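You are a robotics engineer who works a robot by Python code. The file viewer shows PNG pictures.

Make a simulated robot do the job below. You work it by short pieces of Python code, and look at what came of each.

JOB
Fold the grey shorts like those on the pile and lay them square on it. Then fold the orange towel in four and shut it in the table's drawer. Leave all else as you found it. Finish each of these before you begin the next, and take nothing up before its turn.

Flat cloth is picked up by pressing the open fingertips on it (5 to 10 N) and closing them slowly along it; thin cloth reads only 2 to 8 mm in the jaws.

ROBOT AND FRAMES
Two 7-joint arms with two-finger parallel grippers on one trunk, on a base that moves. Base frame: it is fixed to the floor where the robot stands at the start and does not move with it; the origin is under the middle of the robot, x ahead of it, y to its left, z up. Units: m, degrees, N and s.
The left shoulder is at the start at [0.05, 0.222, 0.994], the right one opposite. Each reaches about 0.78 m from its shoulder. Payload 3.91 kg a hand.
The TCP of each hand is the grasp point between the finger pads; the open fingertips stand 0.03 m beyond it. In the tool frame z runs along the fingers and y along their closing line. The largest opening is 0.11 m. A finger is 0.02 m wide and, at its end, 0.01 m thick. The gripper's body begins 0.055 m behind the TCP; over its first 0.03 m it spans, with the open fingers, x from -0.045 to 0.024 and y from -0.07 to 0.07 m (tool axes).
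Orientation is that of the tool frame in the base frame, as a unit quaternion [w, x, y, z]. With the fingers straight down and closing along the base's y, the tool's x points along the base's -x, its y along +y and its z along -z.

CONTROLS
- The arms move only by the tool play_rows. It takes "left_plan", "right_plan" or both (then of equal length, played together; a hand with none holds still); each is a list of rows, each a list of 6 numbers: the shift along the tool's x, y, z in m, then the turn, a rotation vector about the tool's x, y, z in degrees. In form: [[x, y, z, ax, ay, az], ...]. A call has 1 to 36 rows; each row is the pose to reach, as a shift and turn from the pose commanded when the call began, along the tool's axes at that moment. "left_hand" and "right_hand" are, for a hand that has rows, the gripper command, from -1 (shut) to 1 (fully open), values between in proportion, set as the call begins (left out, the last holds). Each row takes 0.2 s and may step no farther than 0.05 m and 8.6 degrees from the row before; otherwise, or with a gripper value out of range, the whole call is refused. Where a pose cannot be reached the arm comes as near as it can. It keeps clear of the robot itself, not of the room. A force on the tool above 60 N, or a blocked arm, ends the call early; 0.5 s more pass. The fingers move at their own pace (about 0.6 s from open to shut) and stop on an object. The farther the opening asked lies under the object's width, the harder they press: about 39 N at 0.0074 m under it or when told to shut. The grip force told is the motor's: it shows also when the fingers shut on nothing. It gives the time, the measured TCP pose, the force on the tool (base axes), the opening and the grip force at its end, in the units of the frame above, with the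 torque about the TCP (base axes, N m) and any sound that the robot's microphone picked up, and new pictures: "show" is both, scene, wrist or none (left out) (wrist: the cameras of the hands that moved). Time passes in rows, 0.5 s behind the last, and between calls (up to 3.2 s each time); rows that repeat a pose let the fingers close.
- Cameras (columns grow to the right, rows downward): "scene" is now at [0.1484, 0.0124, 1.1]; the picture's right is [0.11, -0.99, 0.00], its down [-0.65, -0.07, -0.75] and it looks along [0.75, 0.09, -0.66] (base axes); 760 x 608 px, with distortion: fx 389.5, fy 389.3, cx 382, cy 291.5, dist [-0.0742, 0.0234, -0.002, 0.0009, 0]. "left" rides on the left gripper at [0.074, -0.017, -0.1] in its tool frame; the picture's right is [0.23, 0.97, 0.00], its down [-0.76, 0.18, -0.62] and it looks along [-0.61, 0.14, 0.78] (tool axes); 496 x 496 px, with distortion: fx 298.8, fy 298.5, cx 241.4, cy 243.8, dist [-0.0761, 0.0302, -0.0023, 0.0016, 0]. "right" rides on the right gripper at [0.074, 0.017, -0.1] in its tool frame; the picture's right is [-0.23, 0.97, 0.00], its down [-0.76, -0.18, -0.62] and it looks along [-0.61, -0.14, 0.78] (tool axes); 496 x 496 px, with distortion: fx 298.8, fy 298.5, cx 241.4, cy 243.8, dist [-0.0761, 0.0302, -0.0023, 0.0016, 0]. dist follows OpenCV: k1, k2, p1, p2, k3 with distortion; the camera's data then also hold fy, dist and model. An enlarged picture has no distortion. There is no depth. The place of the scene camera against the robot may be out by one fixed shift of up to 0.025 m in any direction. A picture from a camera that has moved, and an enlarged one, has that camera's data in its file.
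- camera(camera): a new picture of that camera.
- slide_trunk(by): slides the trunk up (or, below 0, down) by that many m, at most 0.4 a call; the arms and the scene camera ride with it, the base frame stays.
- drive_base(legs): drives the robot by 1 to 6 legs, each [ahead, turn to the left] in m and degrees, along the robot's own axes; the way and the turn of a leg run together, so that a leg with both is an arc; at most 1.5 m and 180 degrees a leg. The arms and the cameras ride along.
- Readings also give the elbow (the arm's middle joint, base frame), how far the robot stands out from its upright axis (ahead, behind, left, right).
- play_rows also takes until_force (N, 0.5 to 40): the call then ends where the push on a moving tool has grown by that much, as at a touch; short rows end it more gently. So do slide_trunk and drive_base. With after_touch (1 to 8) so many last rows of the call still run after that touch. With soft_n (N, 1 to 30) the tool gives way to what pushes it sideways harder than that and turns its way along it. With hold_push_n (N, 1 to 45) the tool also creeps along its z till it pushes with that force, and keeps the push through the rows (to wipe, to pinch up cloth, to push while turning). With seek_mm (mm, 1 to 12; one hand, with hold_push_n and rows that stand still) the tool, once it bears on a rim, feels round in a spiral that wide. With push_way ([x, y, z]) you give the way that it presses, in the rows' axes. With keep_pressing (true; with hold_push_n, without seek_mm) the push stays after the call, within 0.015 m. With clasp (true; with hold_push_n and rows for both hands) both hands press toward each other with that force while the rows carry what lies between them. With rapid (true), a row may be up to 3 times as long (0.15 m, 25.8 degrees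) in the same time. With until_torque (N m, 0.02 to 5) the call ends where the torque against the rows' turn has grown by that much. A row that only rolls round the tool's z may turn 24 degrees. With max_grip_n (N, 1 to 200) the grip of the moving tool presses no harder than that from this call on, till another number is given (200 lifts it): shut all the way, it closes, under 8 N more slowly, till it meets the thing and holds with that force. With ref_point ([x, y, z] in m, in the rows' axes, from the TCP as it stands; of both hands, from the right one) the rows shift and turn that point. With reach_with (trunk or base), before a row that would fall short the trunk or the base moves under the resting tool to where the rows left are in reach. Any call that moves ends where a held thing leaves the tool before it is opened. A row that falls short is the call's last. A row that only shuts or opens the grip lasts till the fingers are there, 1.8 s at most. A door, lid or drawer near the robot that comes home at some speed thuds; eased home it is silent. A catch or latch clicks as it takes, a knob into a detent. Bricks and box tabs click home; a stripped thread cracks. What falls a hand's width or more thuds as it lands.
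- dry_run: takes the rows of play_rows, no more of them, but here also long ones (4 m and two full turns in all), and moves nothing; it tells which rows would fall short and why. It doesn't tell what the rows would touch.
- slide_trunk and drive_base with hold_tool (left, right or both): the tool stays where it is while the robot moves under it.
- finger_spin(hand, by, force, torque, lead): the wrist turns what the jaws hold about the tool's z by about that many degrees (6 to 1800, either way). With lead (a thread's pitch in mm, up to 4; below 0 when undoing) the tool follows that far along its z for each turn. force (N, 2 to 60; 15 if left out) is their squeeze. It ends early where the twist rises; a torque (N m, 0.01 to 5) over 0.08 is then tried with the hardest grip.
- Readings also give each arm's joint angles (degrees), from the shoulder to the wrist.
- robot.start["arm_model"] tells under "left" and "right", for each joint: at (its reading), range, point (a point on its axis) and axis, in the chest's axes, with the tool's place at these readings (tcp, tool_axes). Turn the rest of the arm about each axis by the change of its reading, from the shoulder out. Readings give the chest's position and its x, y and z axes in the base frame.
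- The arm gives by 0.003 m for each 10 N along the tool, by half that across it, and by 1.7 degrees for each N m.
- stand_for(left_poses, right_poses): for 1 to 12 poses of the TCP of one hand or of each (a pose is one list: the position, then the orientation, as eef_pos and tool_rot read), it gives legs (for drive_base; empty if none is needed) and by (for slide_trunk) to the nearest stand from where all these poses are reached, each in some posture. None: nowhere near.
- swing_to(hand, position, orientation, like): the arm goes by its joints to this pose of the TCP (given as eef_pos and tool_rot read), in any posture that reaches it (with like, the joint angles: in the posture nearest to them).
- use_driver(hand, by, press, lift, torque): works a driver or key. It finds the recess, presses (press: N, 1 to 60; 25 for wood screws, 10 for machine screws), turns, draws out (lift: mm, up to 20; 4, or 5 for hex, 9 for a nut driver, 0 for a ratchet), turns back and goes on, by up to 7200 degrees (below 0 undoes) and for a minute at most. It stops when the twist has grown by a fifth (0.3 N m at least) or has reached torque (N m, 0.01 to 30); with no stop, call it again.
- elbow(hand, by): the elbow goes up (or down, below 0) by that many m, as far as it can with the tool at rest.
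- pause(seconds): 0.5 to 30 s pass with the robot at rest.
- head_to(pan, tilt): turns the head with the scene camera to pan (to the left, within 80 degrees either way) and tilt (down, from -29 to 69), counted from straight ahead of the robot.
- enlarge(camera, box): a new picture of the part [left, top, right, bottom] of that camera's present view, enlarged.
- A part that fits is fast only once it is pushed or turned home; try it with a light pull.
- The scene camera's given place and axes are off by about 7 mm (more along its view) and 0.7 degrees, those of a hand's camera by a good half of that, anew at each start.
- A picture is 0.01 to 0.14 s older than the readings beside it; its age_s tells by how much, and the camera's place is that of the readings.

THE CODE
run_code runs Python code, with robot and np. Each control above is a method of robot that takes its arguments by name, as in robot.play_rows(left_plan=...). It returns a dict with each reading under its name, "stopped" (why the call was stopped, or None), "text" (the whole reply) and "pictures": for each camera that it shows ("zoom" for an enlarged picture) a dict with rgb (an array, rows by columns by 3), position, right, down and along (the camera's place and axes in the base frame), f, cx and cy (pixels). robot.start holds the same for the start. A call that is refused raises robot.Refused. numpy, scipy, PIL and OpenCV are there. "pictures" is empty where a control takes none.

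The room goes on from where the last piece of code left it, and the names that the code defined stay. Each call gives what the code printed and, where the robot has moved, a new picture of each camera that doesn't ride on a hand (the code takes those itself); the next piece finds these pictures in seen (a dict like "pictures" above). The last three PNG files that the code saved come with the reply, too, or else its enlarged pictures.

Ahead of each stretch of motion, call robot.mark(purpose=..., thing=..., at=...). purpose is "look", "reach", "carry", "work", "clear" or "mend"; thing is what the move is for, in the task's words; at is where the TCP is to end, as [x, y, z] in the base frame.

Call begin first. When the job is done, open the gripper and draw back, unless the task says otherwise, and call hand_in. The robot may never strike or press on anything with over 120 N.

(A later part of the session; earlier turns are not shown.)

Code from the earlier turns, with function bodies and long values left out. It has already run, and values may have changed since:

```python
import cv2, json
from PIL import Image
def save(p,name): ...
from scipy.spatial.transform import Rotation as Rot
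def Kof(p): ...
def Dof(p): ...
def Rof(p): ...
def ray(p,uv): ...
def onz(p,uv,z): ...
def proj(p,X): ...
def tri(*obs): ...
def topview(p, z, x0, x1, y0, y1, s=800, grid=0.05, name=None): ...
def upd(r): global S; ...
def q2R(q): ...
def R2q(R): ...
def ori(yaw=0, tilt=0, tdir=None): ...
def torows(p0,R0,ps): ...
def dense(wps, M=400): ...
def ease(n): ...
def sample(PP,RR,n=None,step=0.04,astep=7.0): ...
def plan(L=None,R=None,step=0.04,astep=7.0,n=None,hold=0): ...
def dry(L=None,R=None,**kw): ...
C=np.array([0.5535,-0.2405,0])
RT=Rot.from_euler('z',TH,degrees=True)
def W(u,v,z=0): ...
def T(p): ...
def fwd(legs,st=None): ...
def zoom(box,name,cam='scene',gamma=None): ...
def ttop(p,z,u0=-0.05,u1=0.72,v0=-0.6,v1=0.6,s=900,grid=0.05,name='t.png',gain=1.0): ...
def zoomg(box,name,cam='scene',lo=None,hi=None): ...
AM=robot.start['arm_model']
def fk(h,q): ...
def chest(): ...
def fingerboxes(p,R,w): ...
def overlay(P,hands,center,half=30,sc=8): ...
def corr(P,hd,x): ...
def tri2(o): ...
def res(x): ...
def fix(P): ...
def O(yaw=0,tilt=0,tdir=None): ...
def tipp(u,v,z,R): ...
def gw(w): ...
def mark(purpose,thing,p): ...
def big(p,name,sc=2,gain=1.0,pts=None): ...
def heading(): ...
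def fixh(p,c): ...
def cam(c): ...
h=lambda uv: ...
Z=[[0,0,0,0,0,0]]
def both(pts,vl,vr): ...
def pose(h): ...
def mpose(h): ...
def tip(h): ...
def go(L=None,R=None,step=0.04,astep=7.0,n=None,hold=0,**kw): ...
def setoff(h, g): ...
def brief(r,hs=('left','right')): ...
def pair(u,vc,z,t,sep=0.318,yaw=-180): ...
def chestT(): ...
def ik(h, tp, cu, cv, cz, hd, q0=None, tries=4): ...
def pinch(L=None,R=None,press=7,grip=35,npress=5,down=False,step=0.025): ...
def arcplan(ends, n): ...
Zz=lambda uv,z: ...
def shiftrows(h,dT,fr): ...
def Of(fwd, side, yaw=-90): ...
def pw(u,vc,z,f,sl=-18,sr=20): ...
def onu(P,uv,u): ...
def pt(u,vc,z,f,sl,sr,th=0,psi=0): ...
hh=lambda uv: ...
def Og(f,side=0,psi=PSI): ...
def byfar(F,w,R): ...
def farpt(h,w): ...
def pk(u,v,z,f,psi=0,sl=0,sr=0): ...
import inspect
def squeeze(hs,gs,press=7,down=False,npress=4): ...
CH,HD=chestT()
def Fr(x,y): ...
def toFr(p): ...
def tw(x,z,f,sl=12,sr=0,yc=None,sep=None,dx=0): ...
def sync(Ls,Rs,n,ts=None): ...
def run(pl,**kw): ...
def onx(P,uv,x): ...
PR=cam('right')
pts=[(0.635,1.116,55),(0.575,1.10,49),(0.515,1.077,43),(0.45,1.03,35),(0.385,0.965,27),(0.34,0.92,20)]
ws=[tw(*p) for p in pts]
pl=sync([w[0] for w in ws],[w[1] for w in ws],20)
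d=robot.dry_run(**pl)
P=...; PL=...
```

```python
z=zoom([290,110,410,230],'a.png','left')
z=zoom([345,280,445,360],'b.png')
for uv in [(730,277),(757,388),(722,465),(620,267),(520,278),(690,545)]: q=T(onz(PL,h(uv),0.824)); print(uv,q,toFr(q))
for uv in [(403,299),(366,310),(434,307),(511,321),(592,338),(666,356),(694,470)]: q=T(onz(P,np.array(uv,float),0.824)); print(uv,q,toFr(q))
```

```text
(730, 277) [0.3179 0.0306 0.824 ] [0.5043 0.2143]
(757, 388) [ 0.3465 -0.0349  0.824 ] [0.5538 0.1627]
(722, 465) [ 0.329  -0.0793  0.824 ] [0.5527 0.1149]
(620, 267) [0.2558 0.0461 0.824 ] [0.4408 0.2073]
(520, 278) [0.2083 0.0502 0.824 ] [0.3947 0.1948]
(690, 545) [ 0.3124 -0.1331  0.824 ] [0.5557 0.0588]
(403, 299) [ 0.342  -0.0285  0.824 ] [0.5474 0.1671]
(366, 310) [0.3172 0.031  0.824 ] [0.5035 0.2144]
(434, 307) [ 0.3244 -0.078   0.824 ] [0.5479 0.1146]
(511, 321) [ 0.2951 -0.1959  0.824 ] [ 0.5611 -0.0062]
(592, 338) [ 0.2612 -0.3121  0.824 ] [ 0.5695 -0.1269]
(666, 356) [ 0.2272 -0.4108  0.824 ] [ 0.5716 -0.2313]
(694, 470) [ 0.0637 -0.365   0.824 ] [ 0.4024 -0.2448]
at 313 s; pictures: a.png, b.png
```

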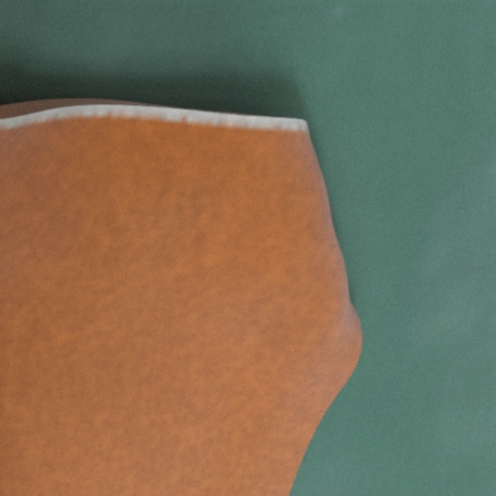

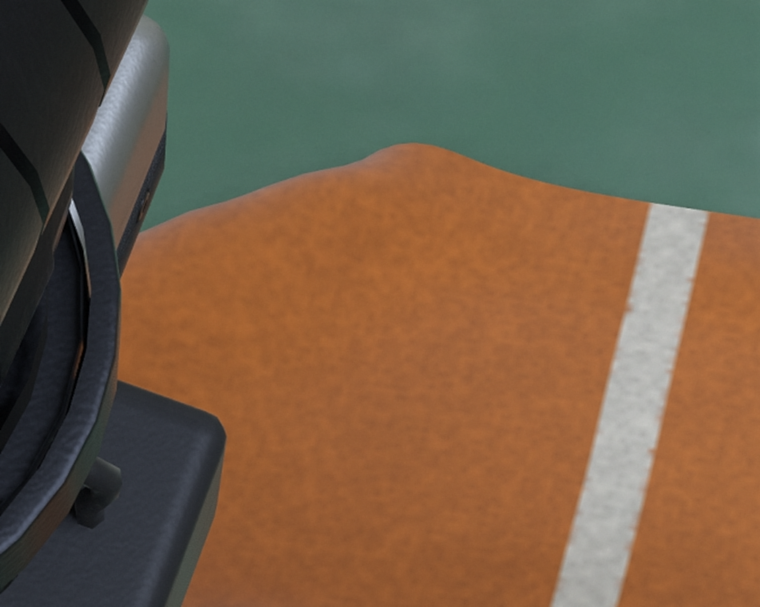

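```python
def tw2(x,z,f,k): return tw(x,z,f,sl=12,sr=0,yc=-0.03+0.021*k,sep=0.416-0.004*k,dx=-0.015*k)
pts=[(0.39,0.935,14,0.3),(0.45,0.925,6,0.6),(0.497,0.892,-2,0.9),(0.518,0.862,-6,1.0)]
ws=[tw2(*p) for p in pts]
e=tw2(0.54,0.838,-8,1.0)
pl=sync([w[0] for w in ws]+[e[0]],[w[1] for w in ws]+[e[1]],14)
d=robot.dry_run(**pl); print(d['text'])
if 'every row' in d['text']:
    pl=sync([w[0] for w in ws],[w[1] for w in ws],12)
    mark('work','orange towel: first fold, long edge on long edge',e[0][0])
    run(pl)
    P=cam('scene'); big(P,'a.png',1.5)
    PL=cam('left'); big(PL,'b.png',2); PR=cam('right'); big(PR,'c.png',2)
```

```text
every row is in reach
t 315.6 stopped None
  left F [-1.7, 0.4, 2.2] w 0.0062 g 10.7 elb [0.18 0.22 1.11] q [ 73.  28. -84.  74.  72. -96. -44.]
  right F [-0.4, 0.3, -0.7] w 0.0023 g 38.8 elb [-0.05 -0.44  1.17] q [  87.   29. -108.   64.  -80.   76.  -56.]
  tips [array([0.3109, 0.0154, 0.862 ]), array([ 0.1973, -0.3822,  0.8627])]
at 316 s; pictures: scene, a.png, b.png, c.png
```

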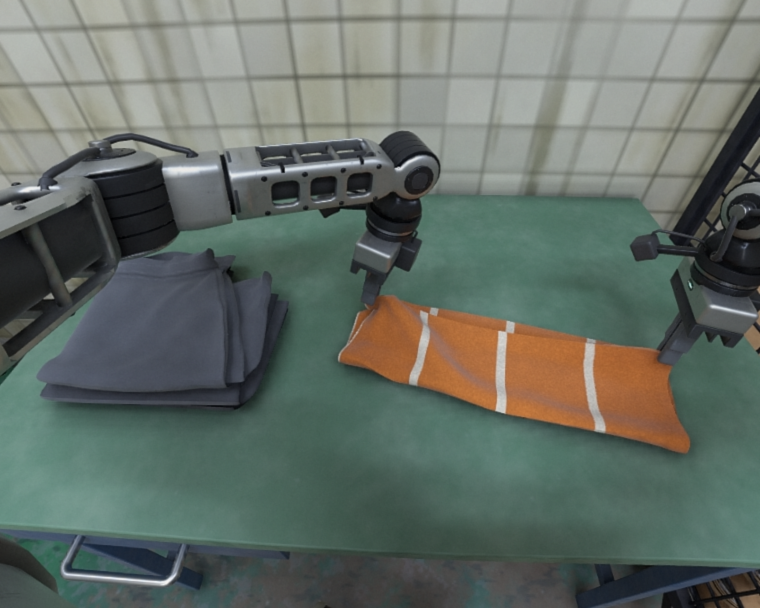

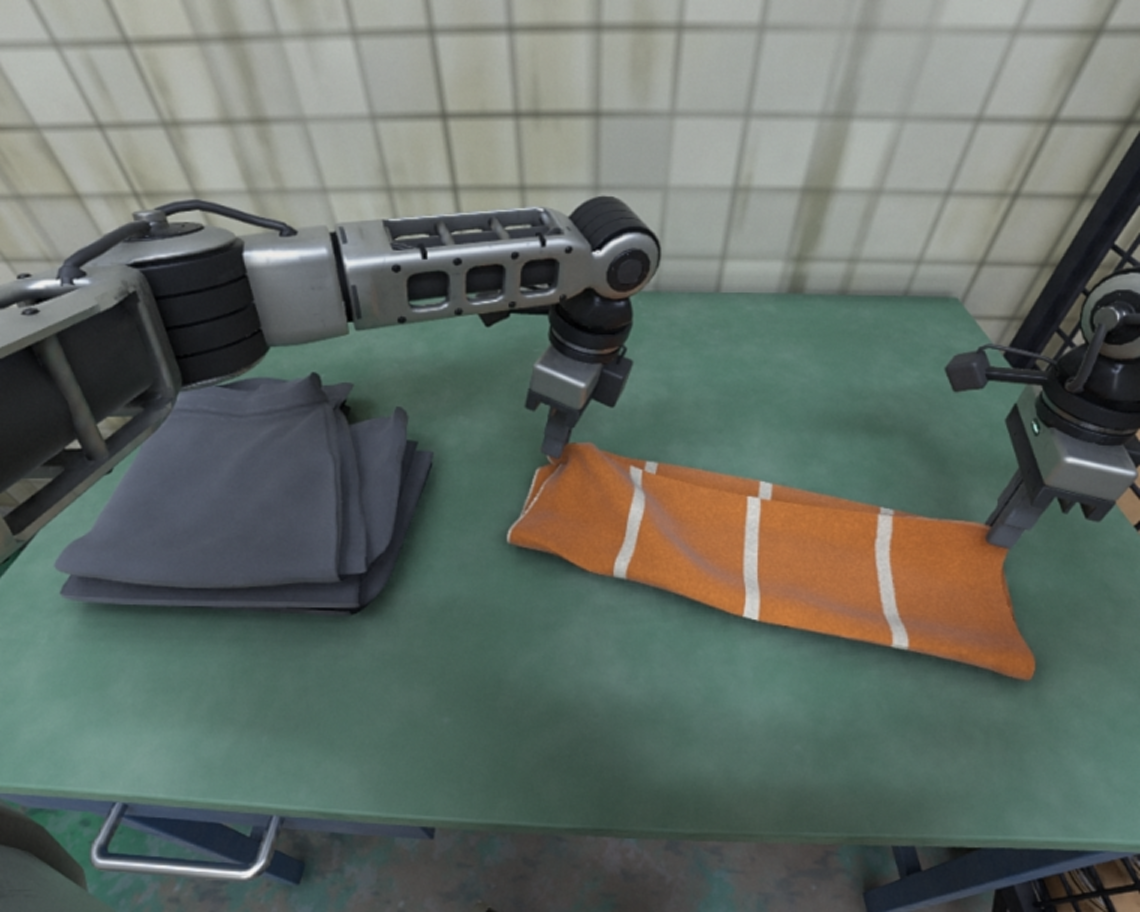

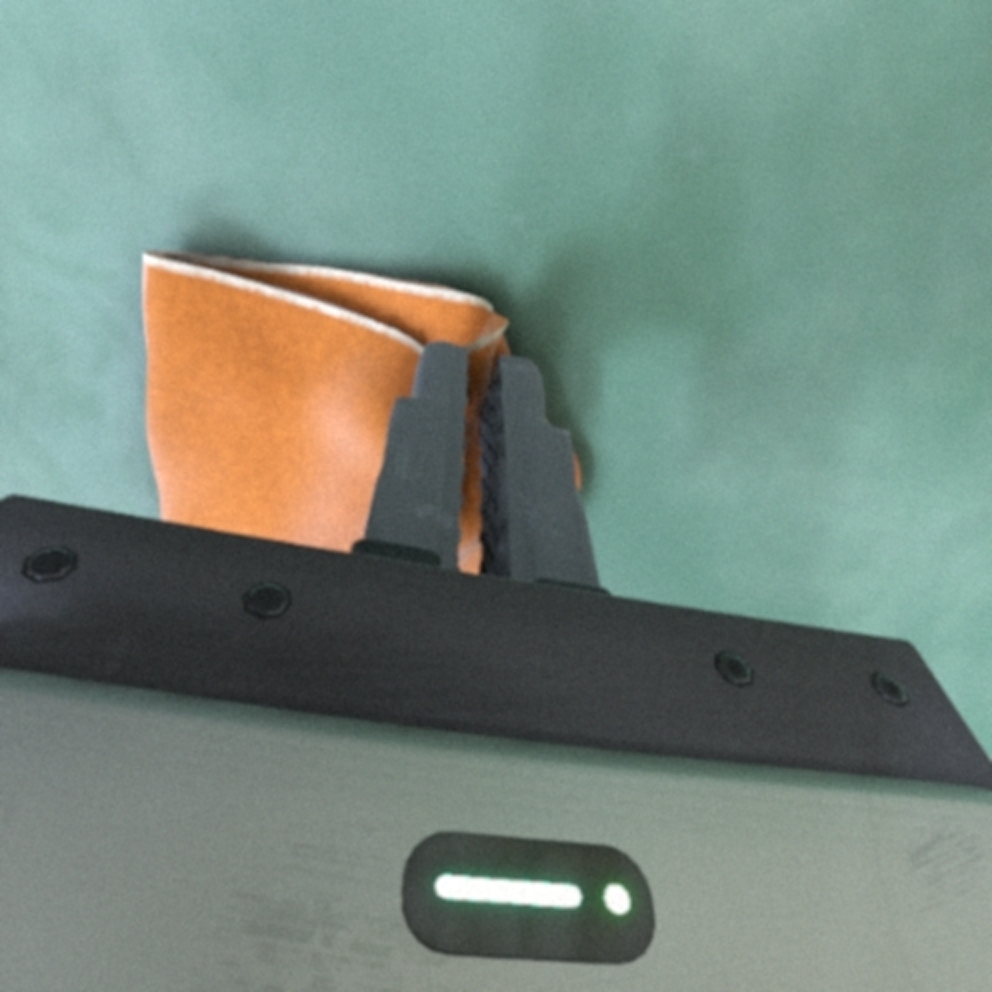

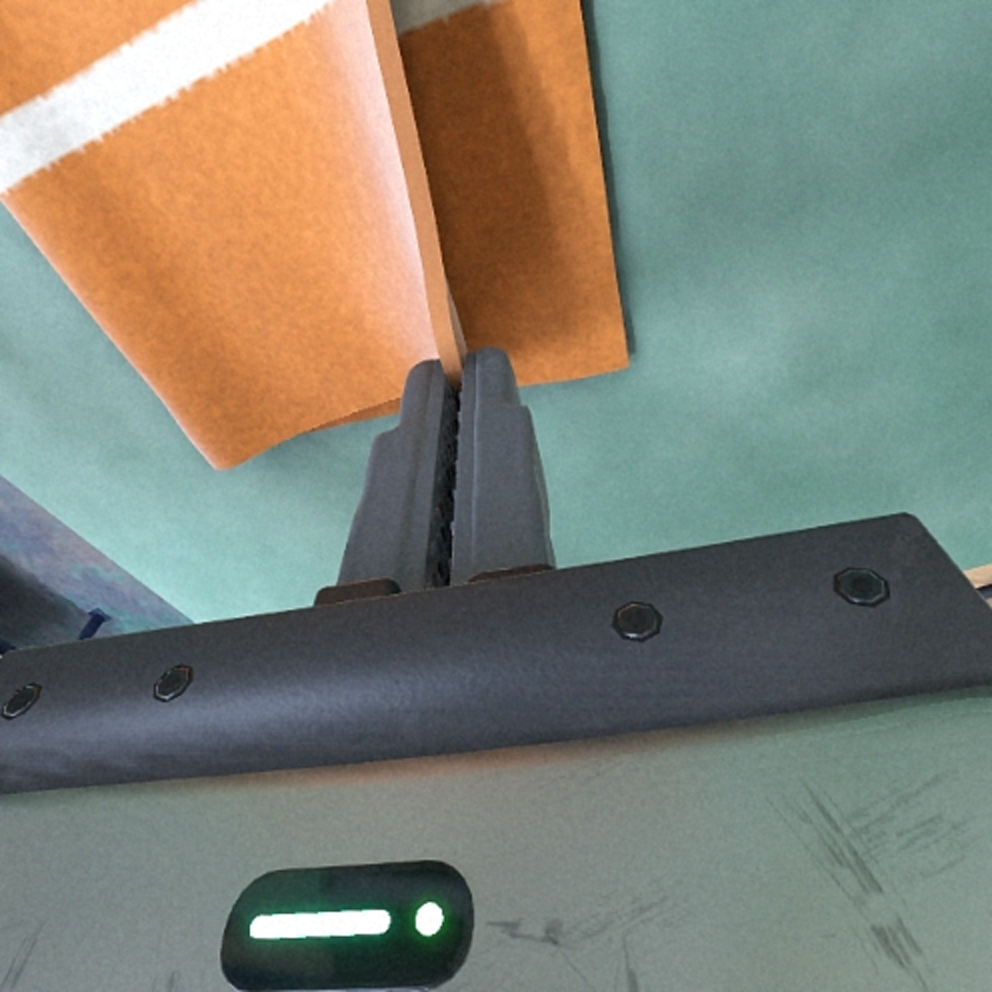

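```python
def fr(Pp,uv,z=0.824): return toFr(T(onz(Pp,uv,z)))
print('tips',toFr(tip('left')),toFr(tip('right')))
for uv in [(628,367),(582,0),(500,2),(222,468),(520,386)]: print('R',uv,fr(PR,h(uv)))
for uv in [(143,253),(492,305),(580,480),(330,270),(160,520)]: print('L',uv,fr(PL,h(uv),0.828))
for uv in [(652,462),(766,482),(887,508),(620,577),(750,619),(900,648),(1032,679),(507,541)]: print('S',uv,fr(P,hh(uv),0.826))
for uv,z in [((637,468),0.865),((753,497),0.855),((883,515),0.862)]: print('top',uv,fr(P,hh(uv),z))
X,e=tri2([(PL,h((505,322))),(P,hh((549,459)))]); print('D',toFr(T(X)),X[2],e)
z=zoom([330,280,450,376],'a.png'); z=zoom([600,320,720,416],'b.png')
```

```text
tips [0.5031 0.1976] [ 0.5337 -0.2148]
R (628, 367) [ 0.5743 -0.2372]
R (582, 0) [ 0.5727 -0.145 ]
R (500, 2) [ 0.5551 -0.1412]
R (222, 468) [ 0.4214 -0.2526]
R (520, 386) [ 0.5404 -0.238 ]
L (143, 253) [0.3978 0.2053]
L (492, 305) [0.5022 0.214 ]
L (580, 480) [0.5434 0.1665]
L (330, 270) [0.454  0.2128]
L (160, 520) [0.4027 0.1138]
S (652, 462) [0.5461 0.1133]
S (766, 482) [ 0.5601 -0.0054]
S (887, 508) [ 0.5676 -0.1255]
S (620, 577) [0.3998 0.1013]
S (750, 619) [ 0.3991 -0.0159]
S (900, 648) [ 0.4151 -0.1385]
S (1032, 679) [ 0.4229 -0.2406]
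S (507, 541) [0.399 0.214]
top (637, 468) [0.4976 0.1179]
top (753, 497) [0.5094 0.0059]
top (883, 515) [ 0.5231 -0.1098]
D [0.5056 0.2131] 0.8347050449645602 [-1.7577 -4.7983  1.2955 -0.4057]
at 316 s; pictures: a.png, b.png
```

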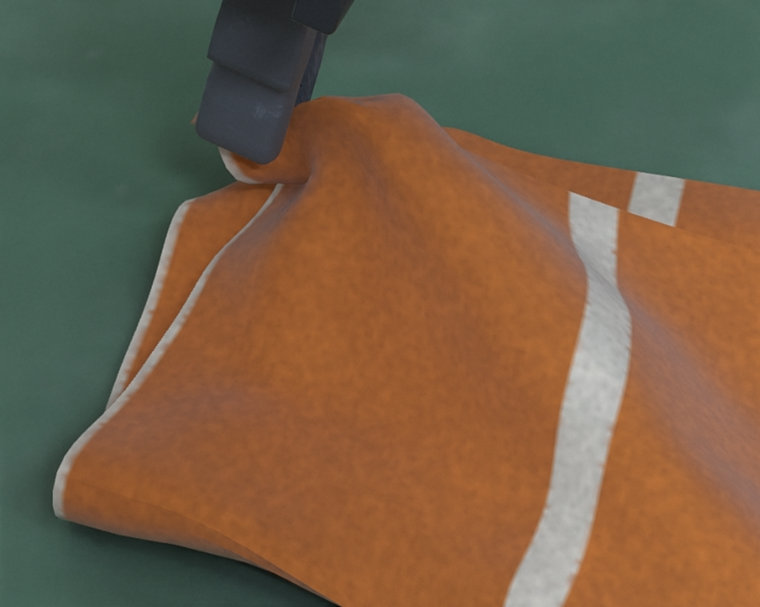

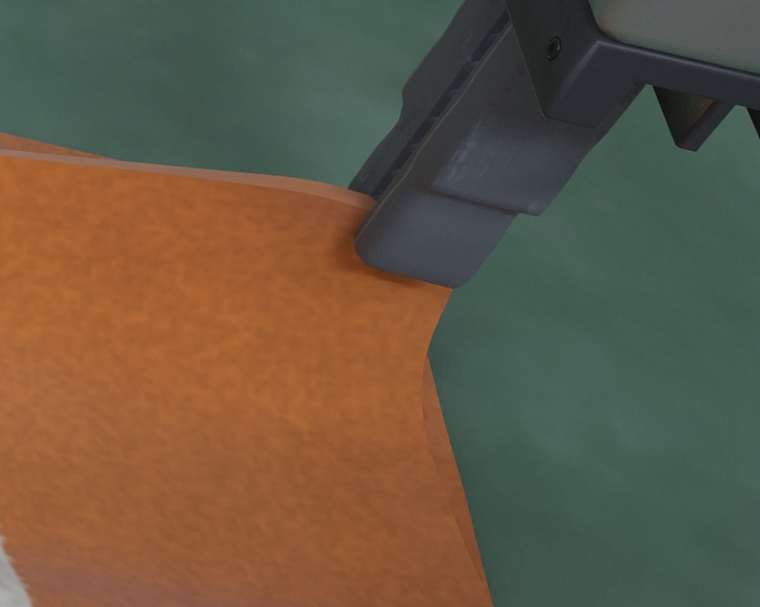

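```python
def fp(x,y,z,R): return tipp(*Fr(x,y),z,R)
RLe=Og(-8,12,-HD); RRe=Og(-8,0,-HD)
eL=fp(0.528,0.195,0.839,RLe); eR=fp(0.560,-0.222,0.837,RRe)
mark('work','orange towel: first fold, long edge on long edge',eL[0])
run(sync([fp(0.519,0.196,0.851,RLe),eL],[fp(0.550,-0.219,0.85,RRe),eR],5))
L2=[fp(0.539,0.195,0.839,RLe),fp(0.548,0.195,0.842,RLe)]; R2=[fp(0.571,-0.222,0.837,RRe),fp(0.579,-0.222,0.841,RRe)]
mark('clear','orange towel',L2[-1][0])
run(sync(L2,R2,4),left_hand=gw(0.03),right_hand=gw(0.028))
L3=[fp(0.548,0.20,0.87,Og(0,8,-HD)),fp(0.50,0.225,0.925,O(HD-125,6,HD))]
R3=[fp(0.575,-0.225,0.87,Og(0,0,-HD)),fp(0.53,-0.30,0.96,O(HD-105,12,HD))]
pl=sync(L3,R3,9); d=robot.dry_run(**pl); print(d['text'])
if 'every row' in d['text']:
    run(pl,left_hand=gw(0.055),right_hand=gw(0.055))
    P=cam('scene'); big(P,'a.png',1.5)
    PL=cam('left'); big(PL,'b.png',2); PR=cam('right'); big(PR,'c.png',2)
```

```text
t 317.0 stopped None
  left F [-0.7, 0.8, 2.3] w 0.0062 g 11.1 elb [0.18 0.18 1.1 ] q [ 72.  21. -85.  59.  72. -94. -53.]
  right F [-1.8, 1.6, 2.5] w 0.0023 g 38.9 elb [-0.03 -0.4   1.15] q [  82.   21. -107.   45.  -78.   78.  -68.]
  tips [array([0.3334, 0.0042, 0.8389]), array([ 0.2191, -0.3985,  0.837 ])]
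t 318.3 stopped None
  left F [0.2, 0.9, 0.8] w 0.0304 g 0.0 elb [0.18 0.16 1.11] q [ 73.  16. -84.  49.  72. -93. -58.]
  right F [-1.4, -0.5, -0.2] w 0.0285 g 0.1 elb [-0.01 -0.38  1.14] q [  81.   15. -106.   32.  -76.   81.  -75.]
  tips [array([ 0.3526, -0.0023,  0.8421]), array([ 0.2372, -0.4045,  0.8407])]
every row is in reach
t 320.6 stopped None
  left F [0.0, 0.0, 0.3] w 0.0554 g 0.1 elb [0.17 0.31 1.14] q [ 77.  46. -80.  94.  76. -87. -78.]
  right F [0.4, 1.0, -1.2] w 0.0554 g 0.0 elb [-0.16 -0.5   1.22] q [ 102.   54. -110.   91.  -90.   70.  -37.]
  tips [array([0.317 , 0.0411, 0.9252]), array([ 0.1637, -0.4604,  0.9604])]
at 321 s; pictures: scene, a.png, b.png, c.png
```

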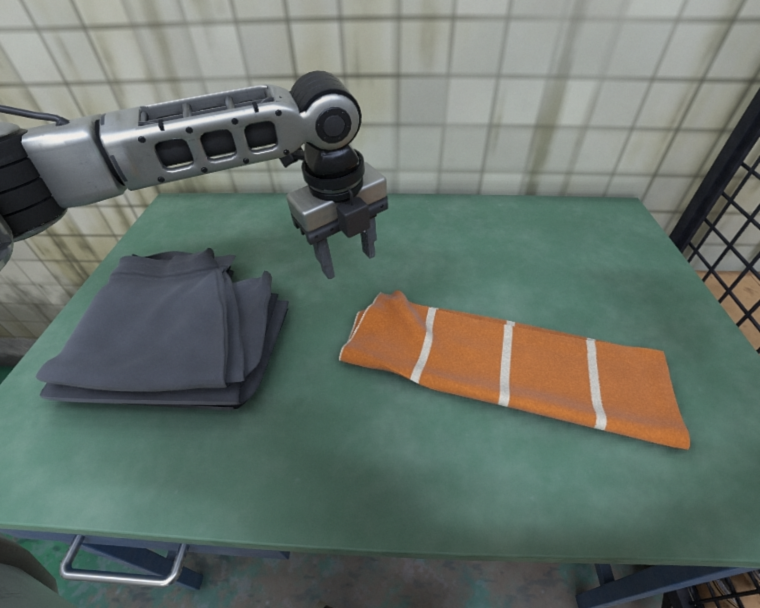

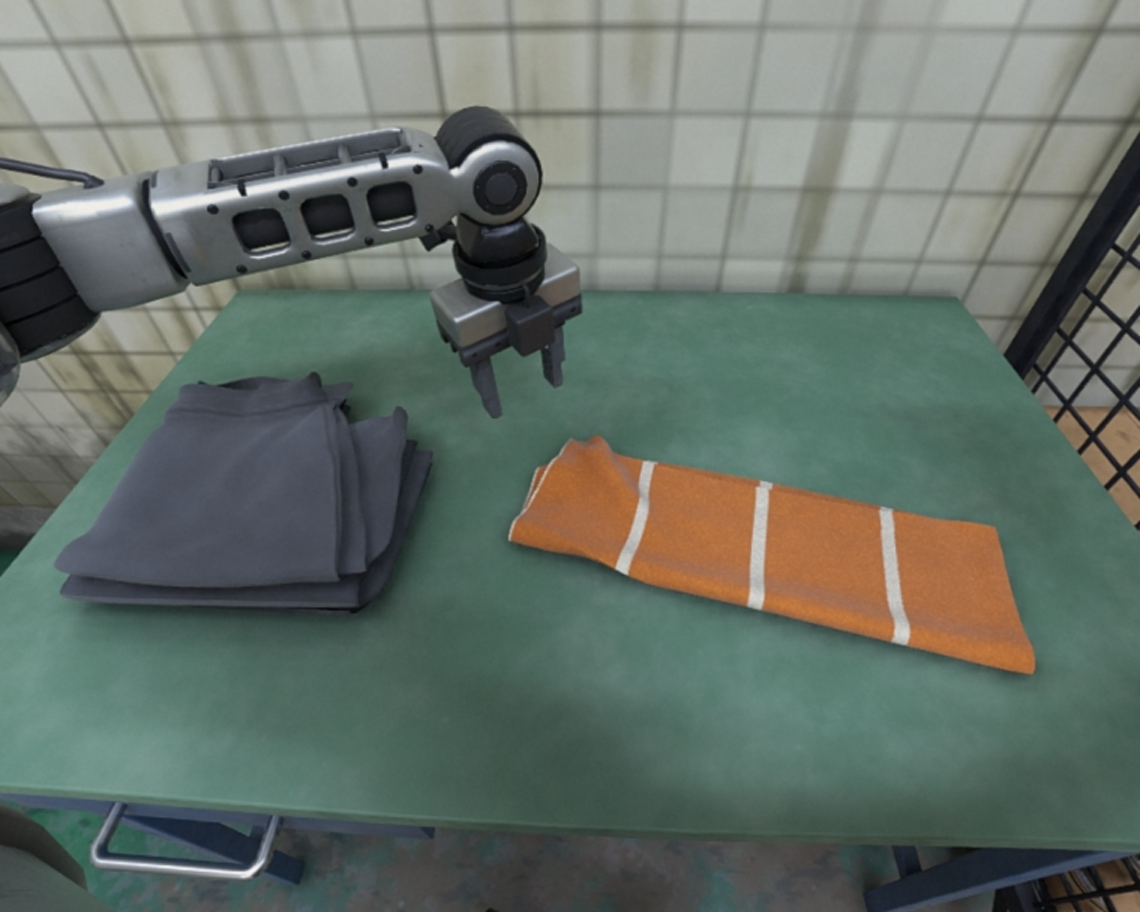

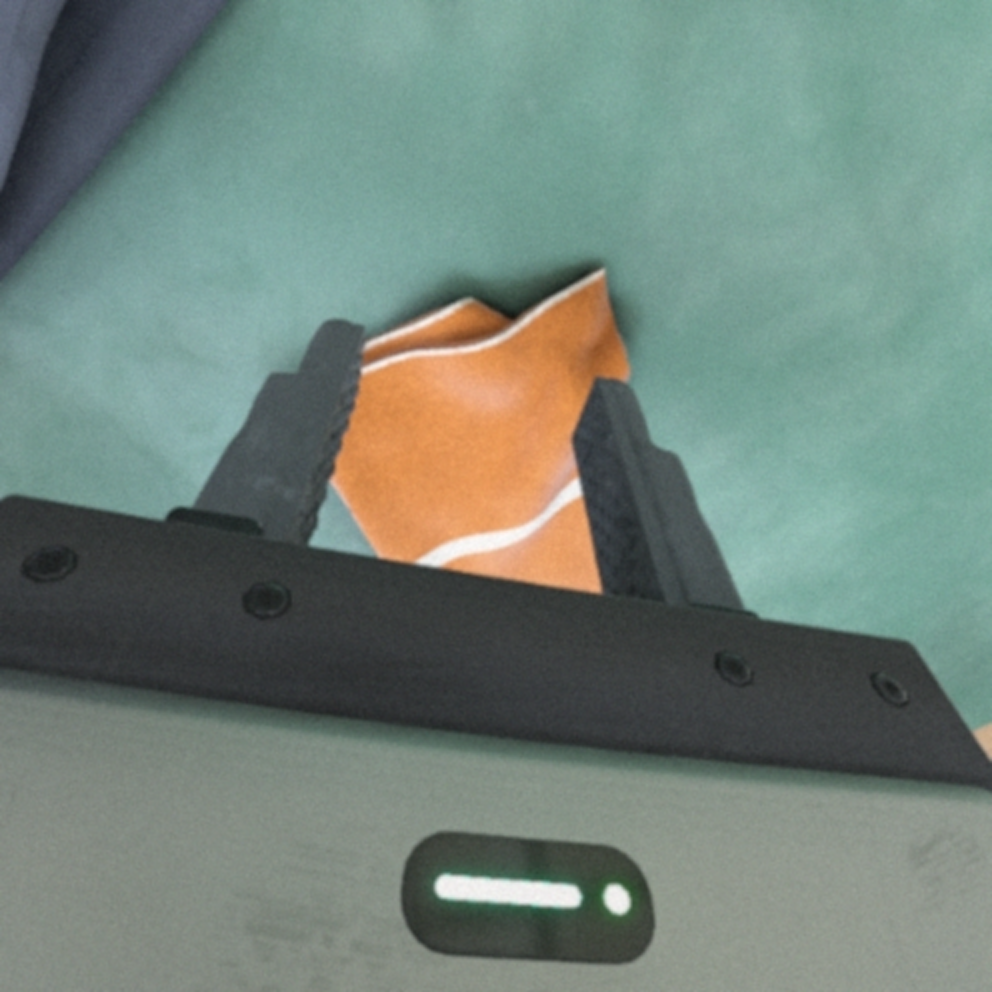

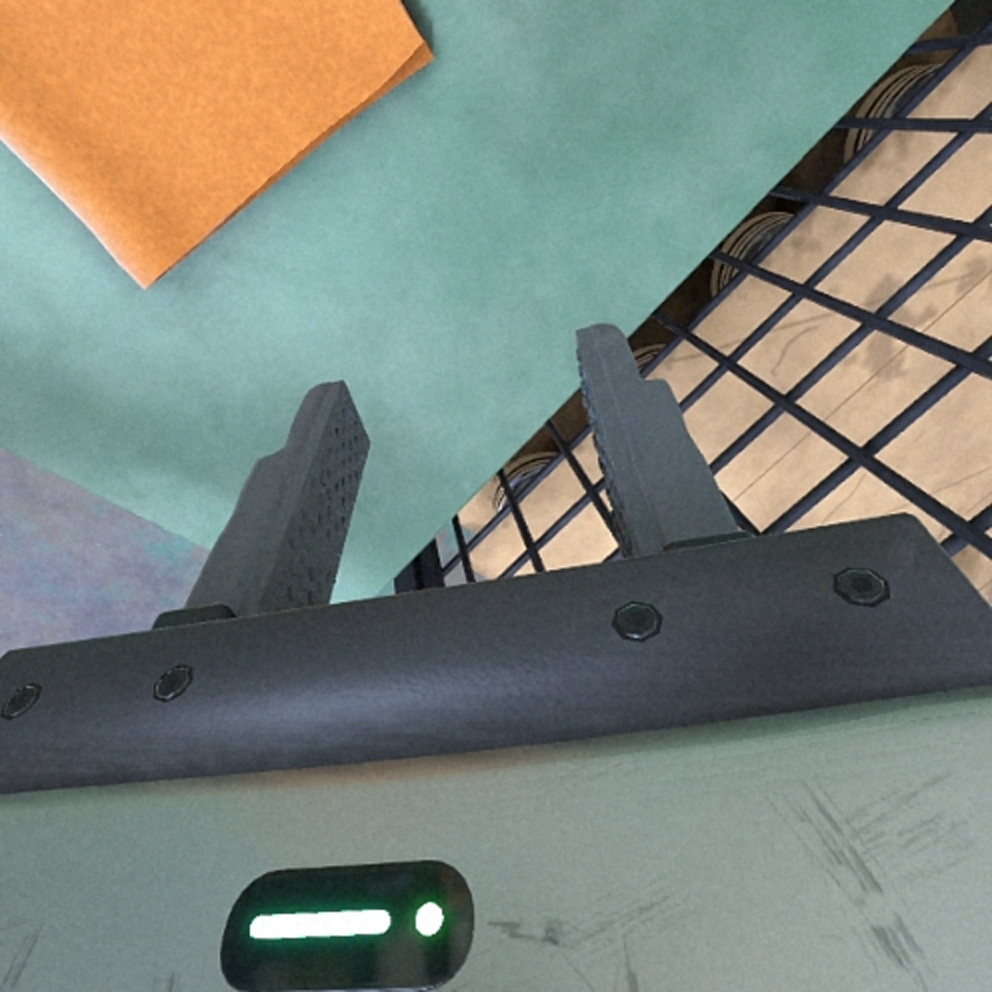

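```python
P=cam('scene')
def rtop(p,z,x0=0.3,x1=0.7,y0=-0.35,y1=0.35,s=1500,name='t.png',grid=0.05,gain=1.0):
    H=int((x1-x0)*s);Wd=int((y1-y0)*s)
    xs=x1-(np.arange(H)+.5)/s; ys=y1-(np.arange(Wd)+.5)/s
    X_,Y_=np.meshgrid(xs,ys,indexing='ij'); U,V=Fr(X_.ravel(),Y_.ravel())
    X=C+RT.apply(np.c_[U,V,np.full(U.size,z)])
    uv=proj(p,X).astype(np.float32)
    im=cv2.remap(np.asarray(p['rgb']).astype(np.uint8),uv[:,0].reshape(H,Wd),uv[:,1].reshape(H,Wd),cv2.INTER_CUBIC)
    im=np.clip(im*gain,0,255).astype(np.uint8); ov=im.copy()
    gx=np.arange(np.ceil(x0/grid)*grid,x1,grid);gy=np.arange(np.ceil(y0/grid)*grid,y1,grid)
    for x in gx: cv2.line(ov,(0,int((x1-x)*s)),(Wd,int((x1-x)*s)),(255,255,0),1)
    for y in gy: cv2.line(ov,(int((y1-y)*s),0),(int((y1-y)*s),H),(255,255,0),1)
    im=cv2.addWeighted(im,0.8,ov,0.2,0)
    for x in gx: cv2.putText(im,'%.2f'%x,(2,int((x1-x)*s)-2),0,0.4,(255,255,255),1)
    for y in gy: cv2.putText(im,'%.2f'%y,(int((y1-y)*s)-16,12),0,0.4,(255,255,255),1)
    Image.fromarray(im).save(name)
rtop(P,0.827,name='a.png')
z=zoom([330,280,450,376],'b.png')
rtop(PL,0.828,0.36,0.62,0.05,0.31,2500,'c.png',grid=0.02)
```

```text
at 321 s; pictures: a.png, b.png, c.png
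```

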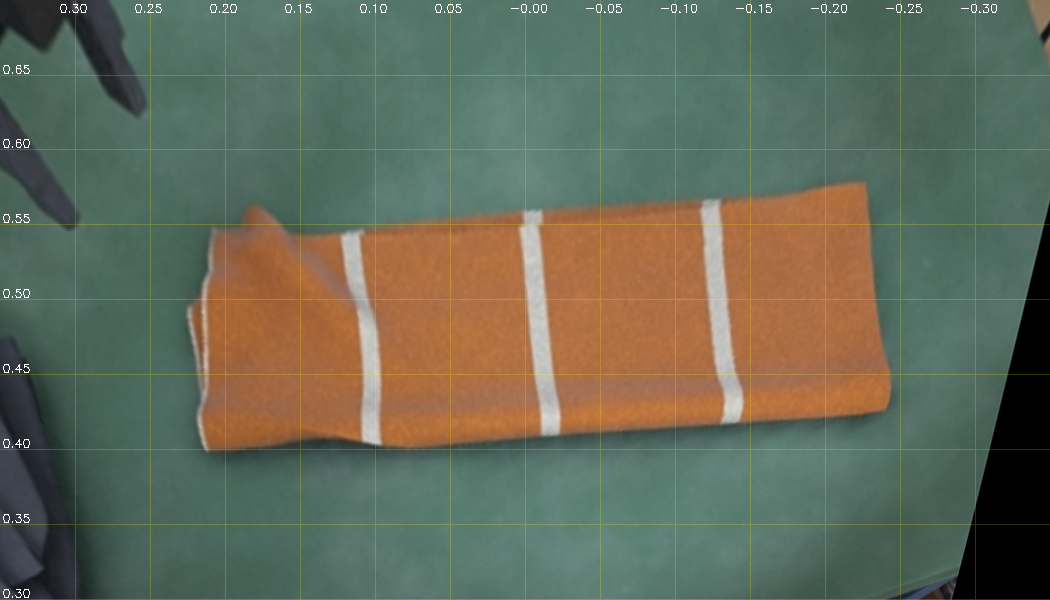

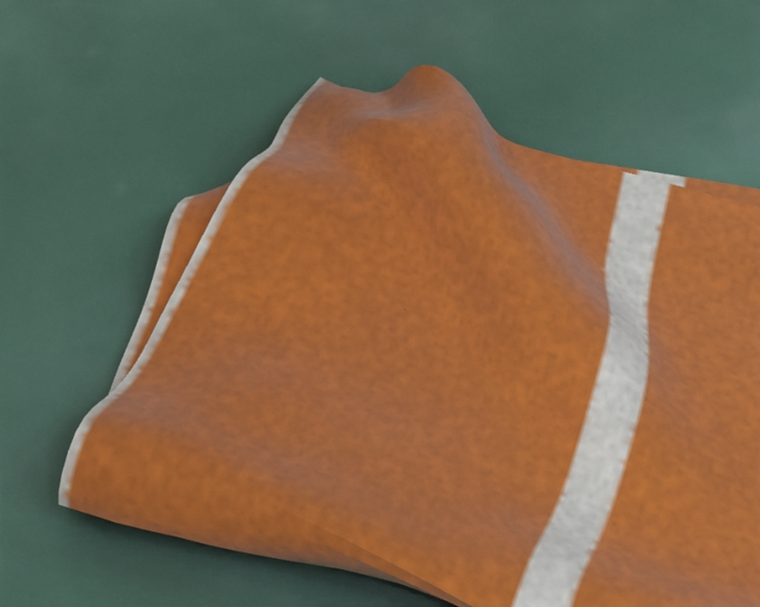

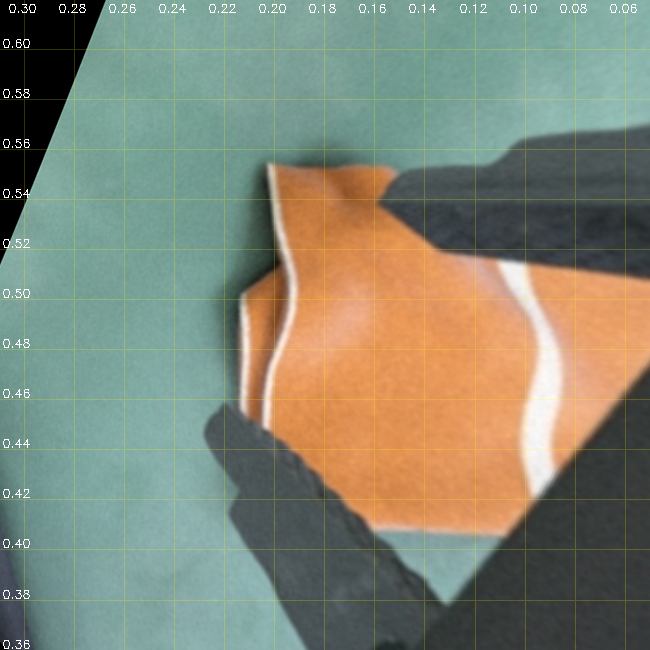

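```python
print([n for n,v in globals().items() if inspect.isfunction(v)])
c,hd=chestT()
def Oy(f,s,psi=4.0):
    # closing line across (robot y, turned by psi), camera far; fingers lean f ahead and s to the left
    return RT*Rot.from_euler('z',HD+psi,degrees=True)*Rot.from_euler('y',-f,degrees=True)*Rot.from_euler('x',s,degrees=True)*ori(-180)
print(RT.inv().apply(Oy(0,20).apply([0,0,1])),RT.inv().apply(Oy(20,0).apply([0,0,1])))
for cz in (1.19,1.10):
  for f,s in [(0,0),(15,0),(25,0),(35,0),(45,0),(25,-10),(35,-10),(15,-20),(25,-20),(10,-30)]:
    e,q,pts=ik('left',fp(0.50,-0.215,0.845,Oy(f,s)),c[0],c[1],cz,hd)
    print(cz,f,s,round(e,1),np.round(q),np.round(toFr(pts[3]),2))
for f,s in [(0,-7),(15,-7),(25,-7),(35,-7)]:
    e,q,pts=ik('left',fp(0.474,0.2,0.826,Oy(f,s)),c[0],c[1],1.19,hd); print('pinch',f,s,round(e,1),np.round(q))
print(AM['left']['range'])
```

```text
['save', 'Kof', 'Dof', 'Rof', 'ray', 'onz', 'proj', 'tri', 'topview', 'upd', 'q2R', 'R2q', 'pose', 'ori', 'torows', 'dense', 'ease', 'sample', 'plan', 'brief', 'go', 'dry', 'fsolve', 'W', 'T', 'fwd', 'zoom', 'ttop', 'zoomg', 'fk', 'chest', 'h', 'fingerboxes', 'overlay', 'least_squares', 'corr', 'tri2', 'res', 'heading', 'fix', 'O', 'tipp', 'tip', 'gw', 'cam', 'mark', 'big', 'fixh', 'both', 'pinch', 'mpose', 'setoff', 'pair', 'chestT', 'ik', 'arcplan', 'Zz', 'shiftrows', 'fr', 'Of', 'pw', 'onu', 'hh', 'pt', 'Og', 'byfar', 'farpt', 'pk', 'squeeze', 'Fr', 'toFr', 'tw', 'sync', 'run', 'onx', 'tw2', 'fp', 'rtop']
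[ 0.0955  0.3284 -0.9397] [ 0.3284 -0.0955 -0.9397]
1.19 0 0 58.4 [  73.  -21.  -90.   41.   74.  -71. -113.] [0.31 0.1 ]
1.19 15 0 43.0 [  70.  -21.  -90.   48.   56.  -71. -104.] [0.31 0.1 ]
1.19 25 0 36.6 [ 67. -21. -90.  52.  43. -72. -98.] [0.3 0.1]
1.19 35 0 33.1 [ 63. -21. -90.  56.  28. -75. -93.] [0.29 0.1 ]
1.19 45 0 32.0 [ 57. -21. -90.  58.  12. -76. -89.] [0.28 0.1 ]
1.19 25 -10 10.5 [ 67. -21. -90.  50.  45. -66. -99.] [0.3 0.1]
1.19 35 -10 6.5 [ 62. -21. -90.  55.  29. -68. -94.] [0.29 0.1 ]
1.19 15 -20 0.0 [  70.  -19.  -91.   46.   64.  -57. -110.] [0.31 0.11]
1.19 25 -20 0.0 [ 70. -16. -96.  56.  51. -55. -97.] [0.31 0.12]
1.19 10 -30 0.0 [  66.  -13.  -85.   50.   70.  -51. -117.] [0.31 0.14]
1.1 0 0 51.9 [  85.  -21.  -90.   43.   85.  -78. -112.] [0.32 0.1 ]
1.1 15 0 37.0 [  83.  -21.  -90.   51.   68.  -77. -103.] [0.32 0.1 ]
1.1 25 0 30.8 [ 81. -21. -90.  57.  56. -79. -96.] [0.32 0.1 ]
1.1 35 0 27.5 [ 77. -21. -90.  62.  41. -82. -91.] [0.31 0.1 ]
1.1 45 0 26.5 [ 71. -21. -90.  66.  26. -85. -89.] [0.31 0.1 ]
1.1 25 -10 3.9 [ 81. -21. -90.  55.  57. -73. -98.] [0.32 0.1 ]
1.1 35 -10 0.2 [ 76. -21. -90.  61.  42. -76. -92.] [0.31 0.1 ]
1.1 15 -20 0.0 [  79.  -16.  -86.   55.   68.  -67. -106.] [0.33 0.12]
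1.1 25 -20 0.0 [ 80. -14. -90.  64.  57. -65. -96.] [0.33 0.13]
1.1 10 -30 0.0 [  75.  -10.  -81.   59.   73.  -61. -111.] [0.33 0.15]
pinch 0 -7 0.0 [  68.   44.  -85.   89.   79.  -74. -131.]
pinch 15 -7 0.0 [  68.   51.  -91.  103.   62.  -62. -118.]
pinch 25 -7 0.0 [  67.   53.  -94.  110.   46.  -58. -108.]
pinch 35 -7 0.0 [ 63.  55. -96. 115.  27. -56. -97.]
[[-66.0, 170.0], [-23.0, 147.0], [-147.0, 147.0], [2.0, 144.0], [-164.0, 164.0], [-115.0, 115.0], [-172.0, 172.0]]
at 321 s; pictures: none, as the robot has not moved
```

```python
Rg=Oy(5,-6,3)
g=fp(0.473,0.199,0.828,Rg); pre=fp(0.473,0.201,0.87,Rg)
d=dry(L=[pre,g])
if 'every row' in d['text']:
    mark('reach','orange towel, left end of the strip',g[0])
    go(L=[fp(0.485,0.213,0.90,Oy(5,-3,-22)),pre])
    PL=cam('left'); big(PL,'a.png',2,1.0,fingerboxes(*fp(0.473,0.199,0.824,Rg),0.055))
```

```text
every row is in reach
t 324.2 stopped None
  left F [0.1, 0.5, 0.1] w 0.0554 g 0.0 elb [0.16 0.32 1.12] q [  72.   48.  -85.   98.   77.  -76. -127.]
  tips [array([0.284 , 0.0294, 0.8702])]
at 324 s; pictures: scene, a.png
```

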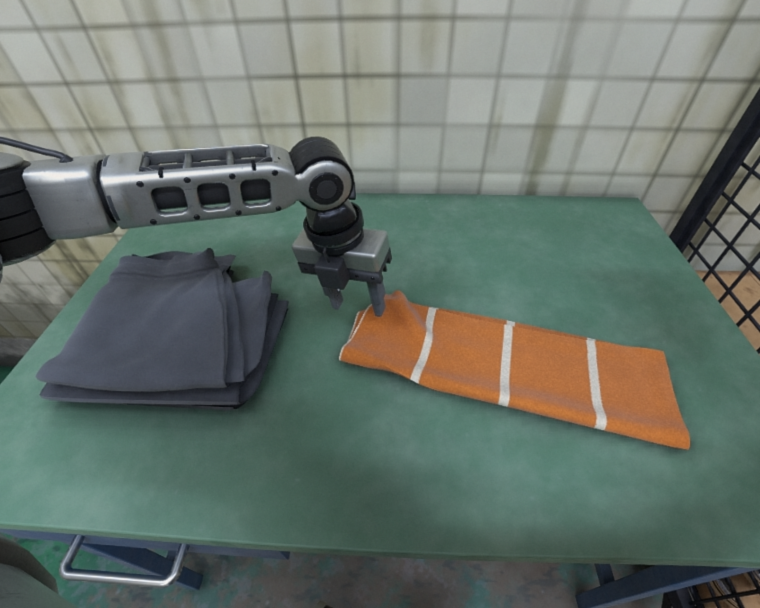

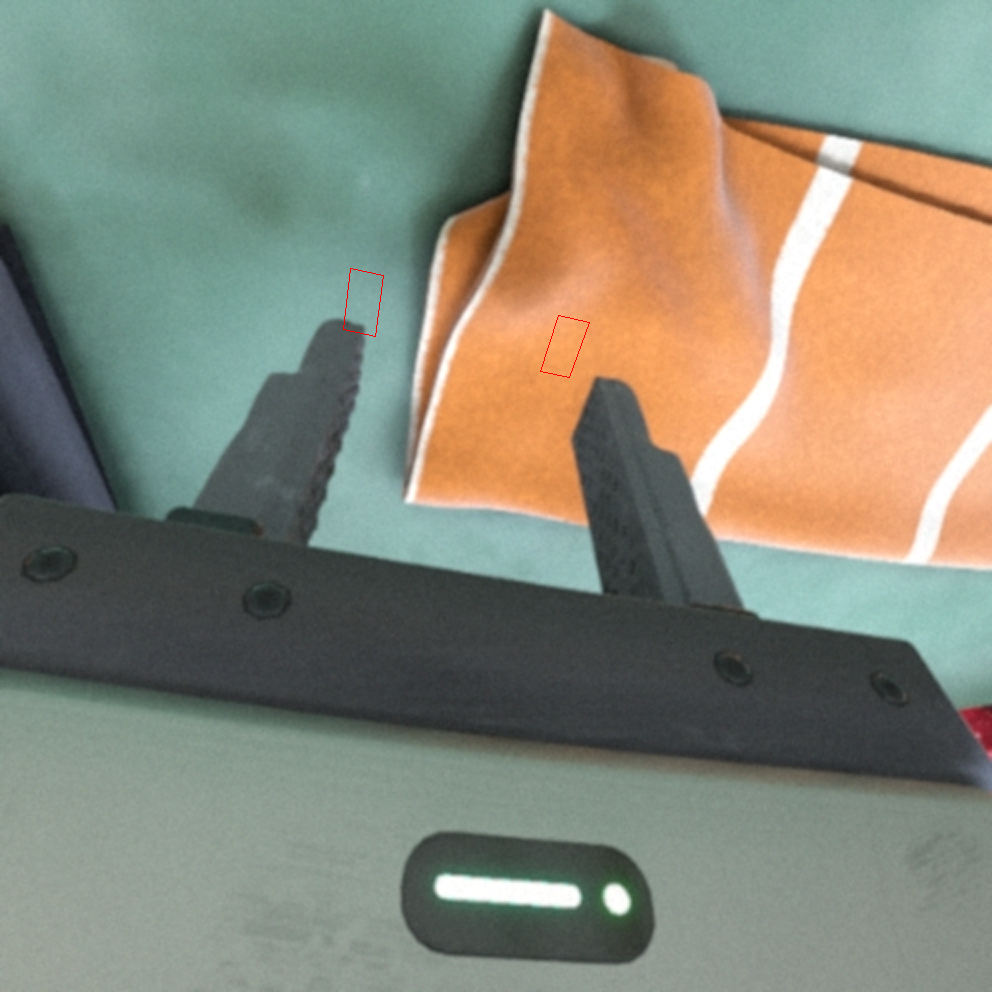

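```python
g=fp(0.473,0.195,0.828,Rg)
mark('reach','orange towel, left end of the strip',g[0])
go(L=[g],step=0.025)
r=upd(robot.play_rows(left_plan=Z*4,hold_push_n=7)); brief(r,['left']); print(tip('left'))
def leanstep(hd_,R0,R1,w,n=3,press=7,**kw):
    rv=np.degrees((R0.inv()*R1).as_rotvec())
    rows=[[0,0,0]+[float(x) for x in rv*(i+1)/n] for i in range(n)]
    r=upd(robot.play_rows(**{hd_+'_plan':rows,hd_+'_hand':gw(w)},hold_push_n=press,ref_point=[0,0,0.03],**kw)); brief(r,[hd_]); print(tip(hd_)); return r
leanstep('left',Rg,Oy(5,-10,3),0.03)
PL=cam('left'); big(PL,'a.png',2)
```

```text
t 325.1 stopped None
  left F [-0.7, -0.2, 2.1] w 0.0554 g 0.0 elb [0.16 0.31 1.11] q [  68.   46.  -86.   94.   73.  -71. -127.]
  tips [array([0.2819, 0.0231, 0.8278])]
t 326.0 stopped None
  left F [-1.2, 0.7, 5.7] w 0.0554 g 0.1 elb [0.16 0.31 1.1 ] q [  67.   45.  -86.   94.   73.  -71. -127.]
[0.2821 0.0231 0.8249]
t 327.0 stopped None
  left F [-1.0, -0.6, 6.0] w 0.0304 g 0.1 elb [0.15 0.32 1.1 ] q [  66.   47.  -85.   94.   75.  -68. -130.]
[0.2821 0.0219 0.8253]
at 327 s; pictures: scene, a.png
```

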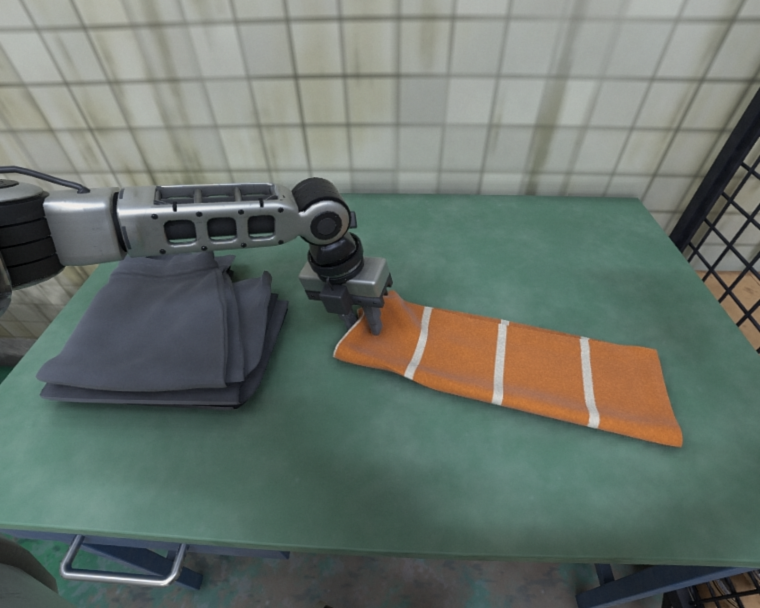

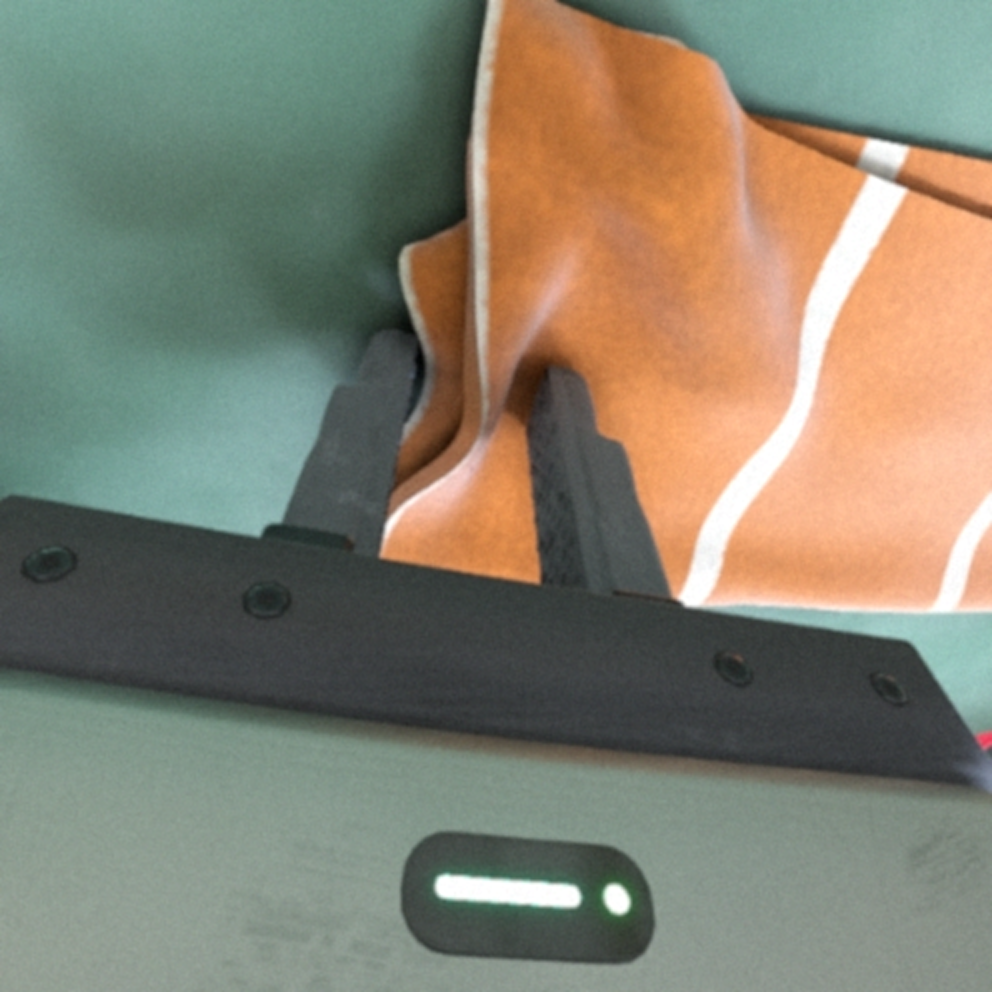

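```python
leanstep('left',Oy(5,-10,3),Oy(5,-16,3),0.0,n=4,max_grip_n=200)
PL=cam('left'); big(PL,'a.png',2)
P=cam('scene'); rtop(P,0.827,name='b.png')
```

```text
t 328.3 stopped None
  left F [0.0, 1.2, 6.9] w 0.0082 g 22.1 elb [0.14 0.33 1.1 ] q [  64.   50.  -82.   93.   80.  -63. -136.]
[0.2825 0.0224 0.8254]
at 328 s; pictures: scene, a.png, b.png
```

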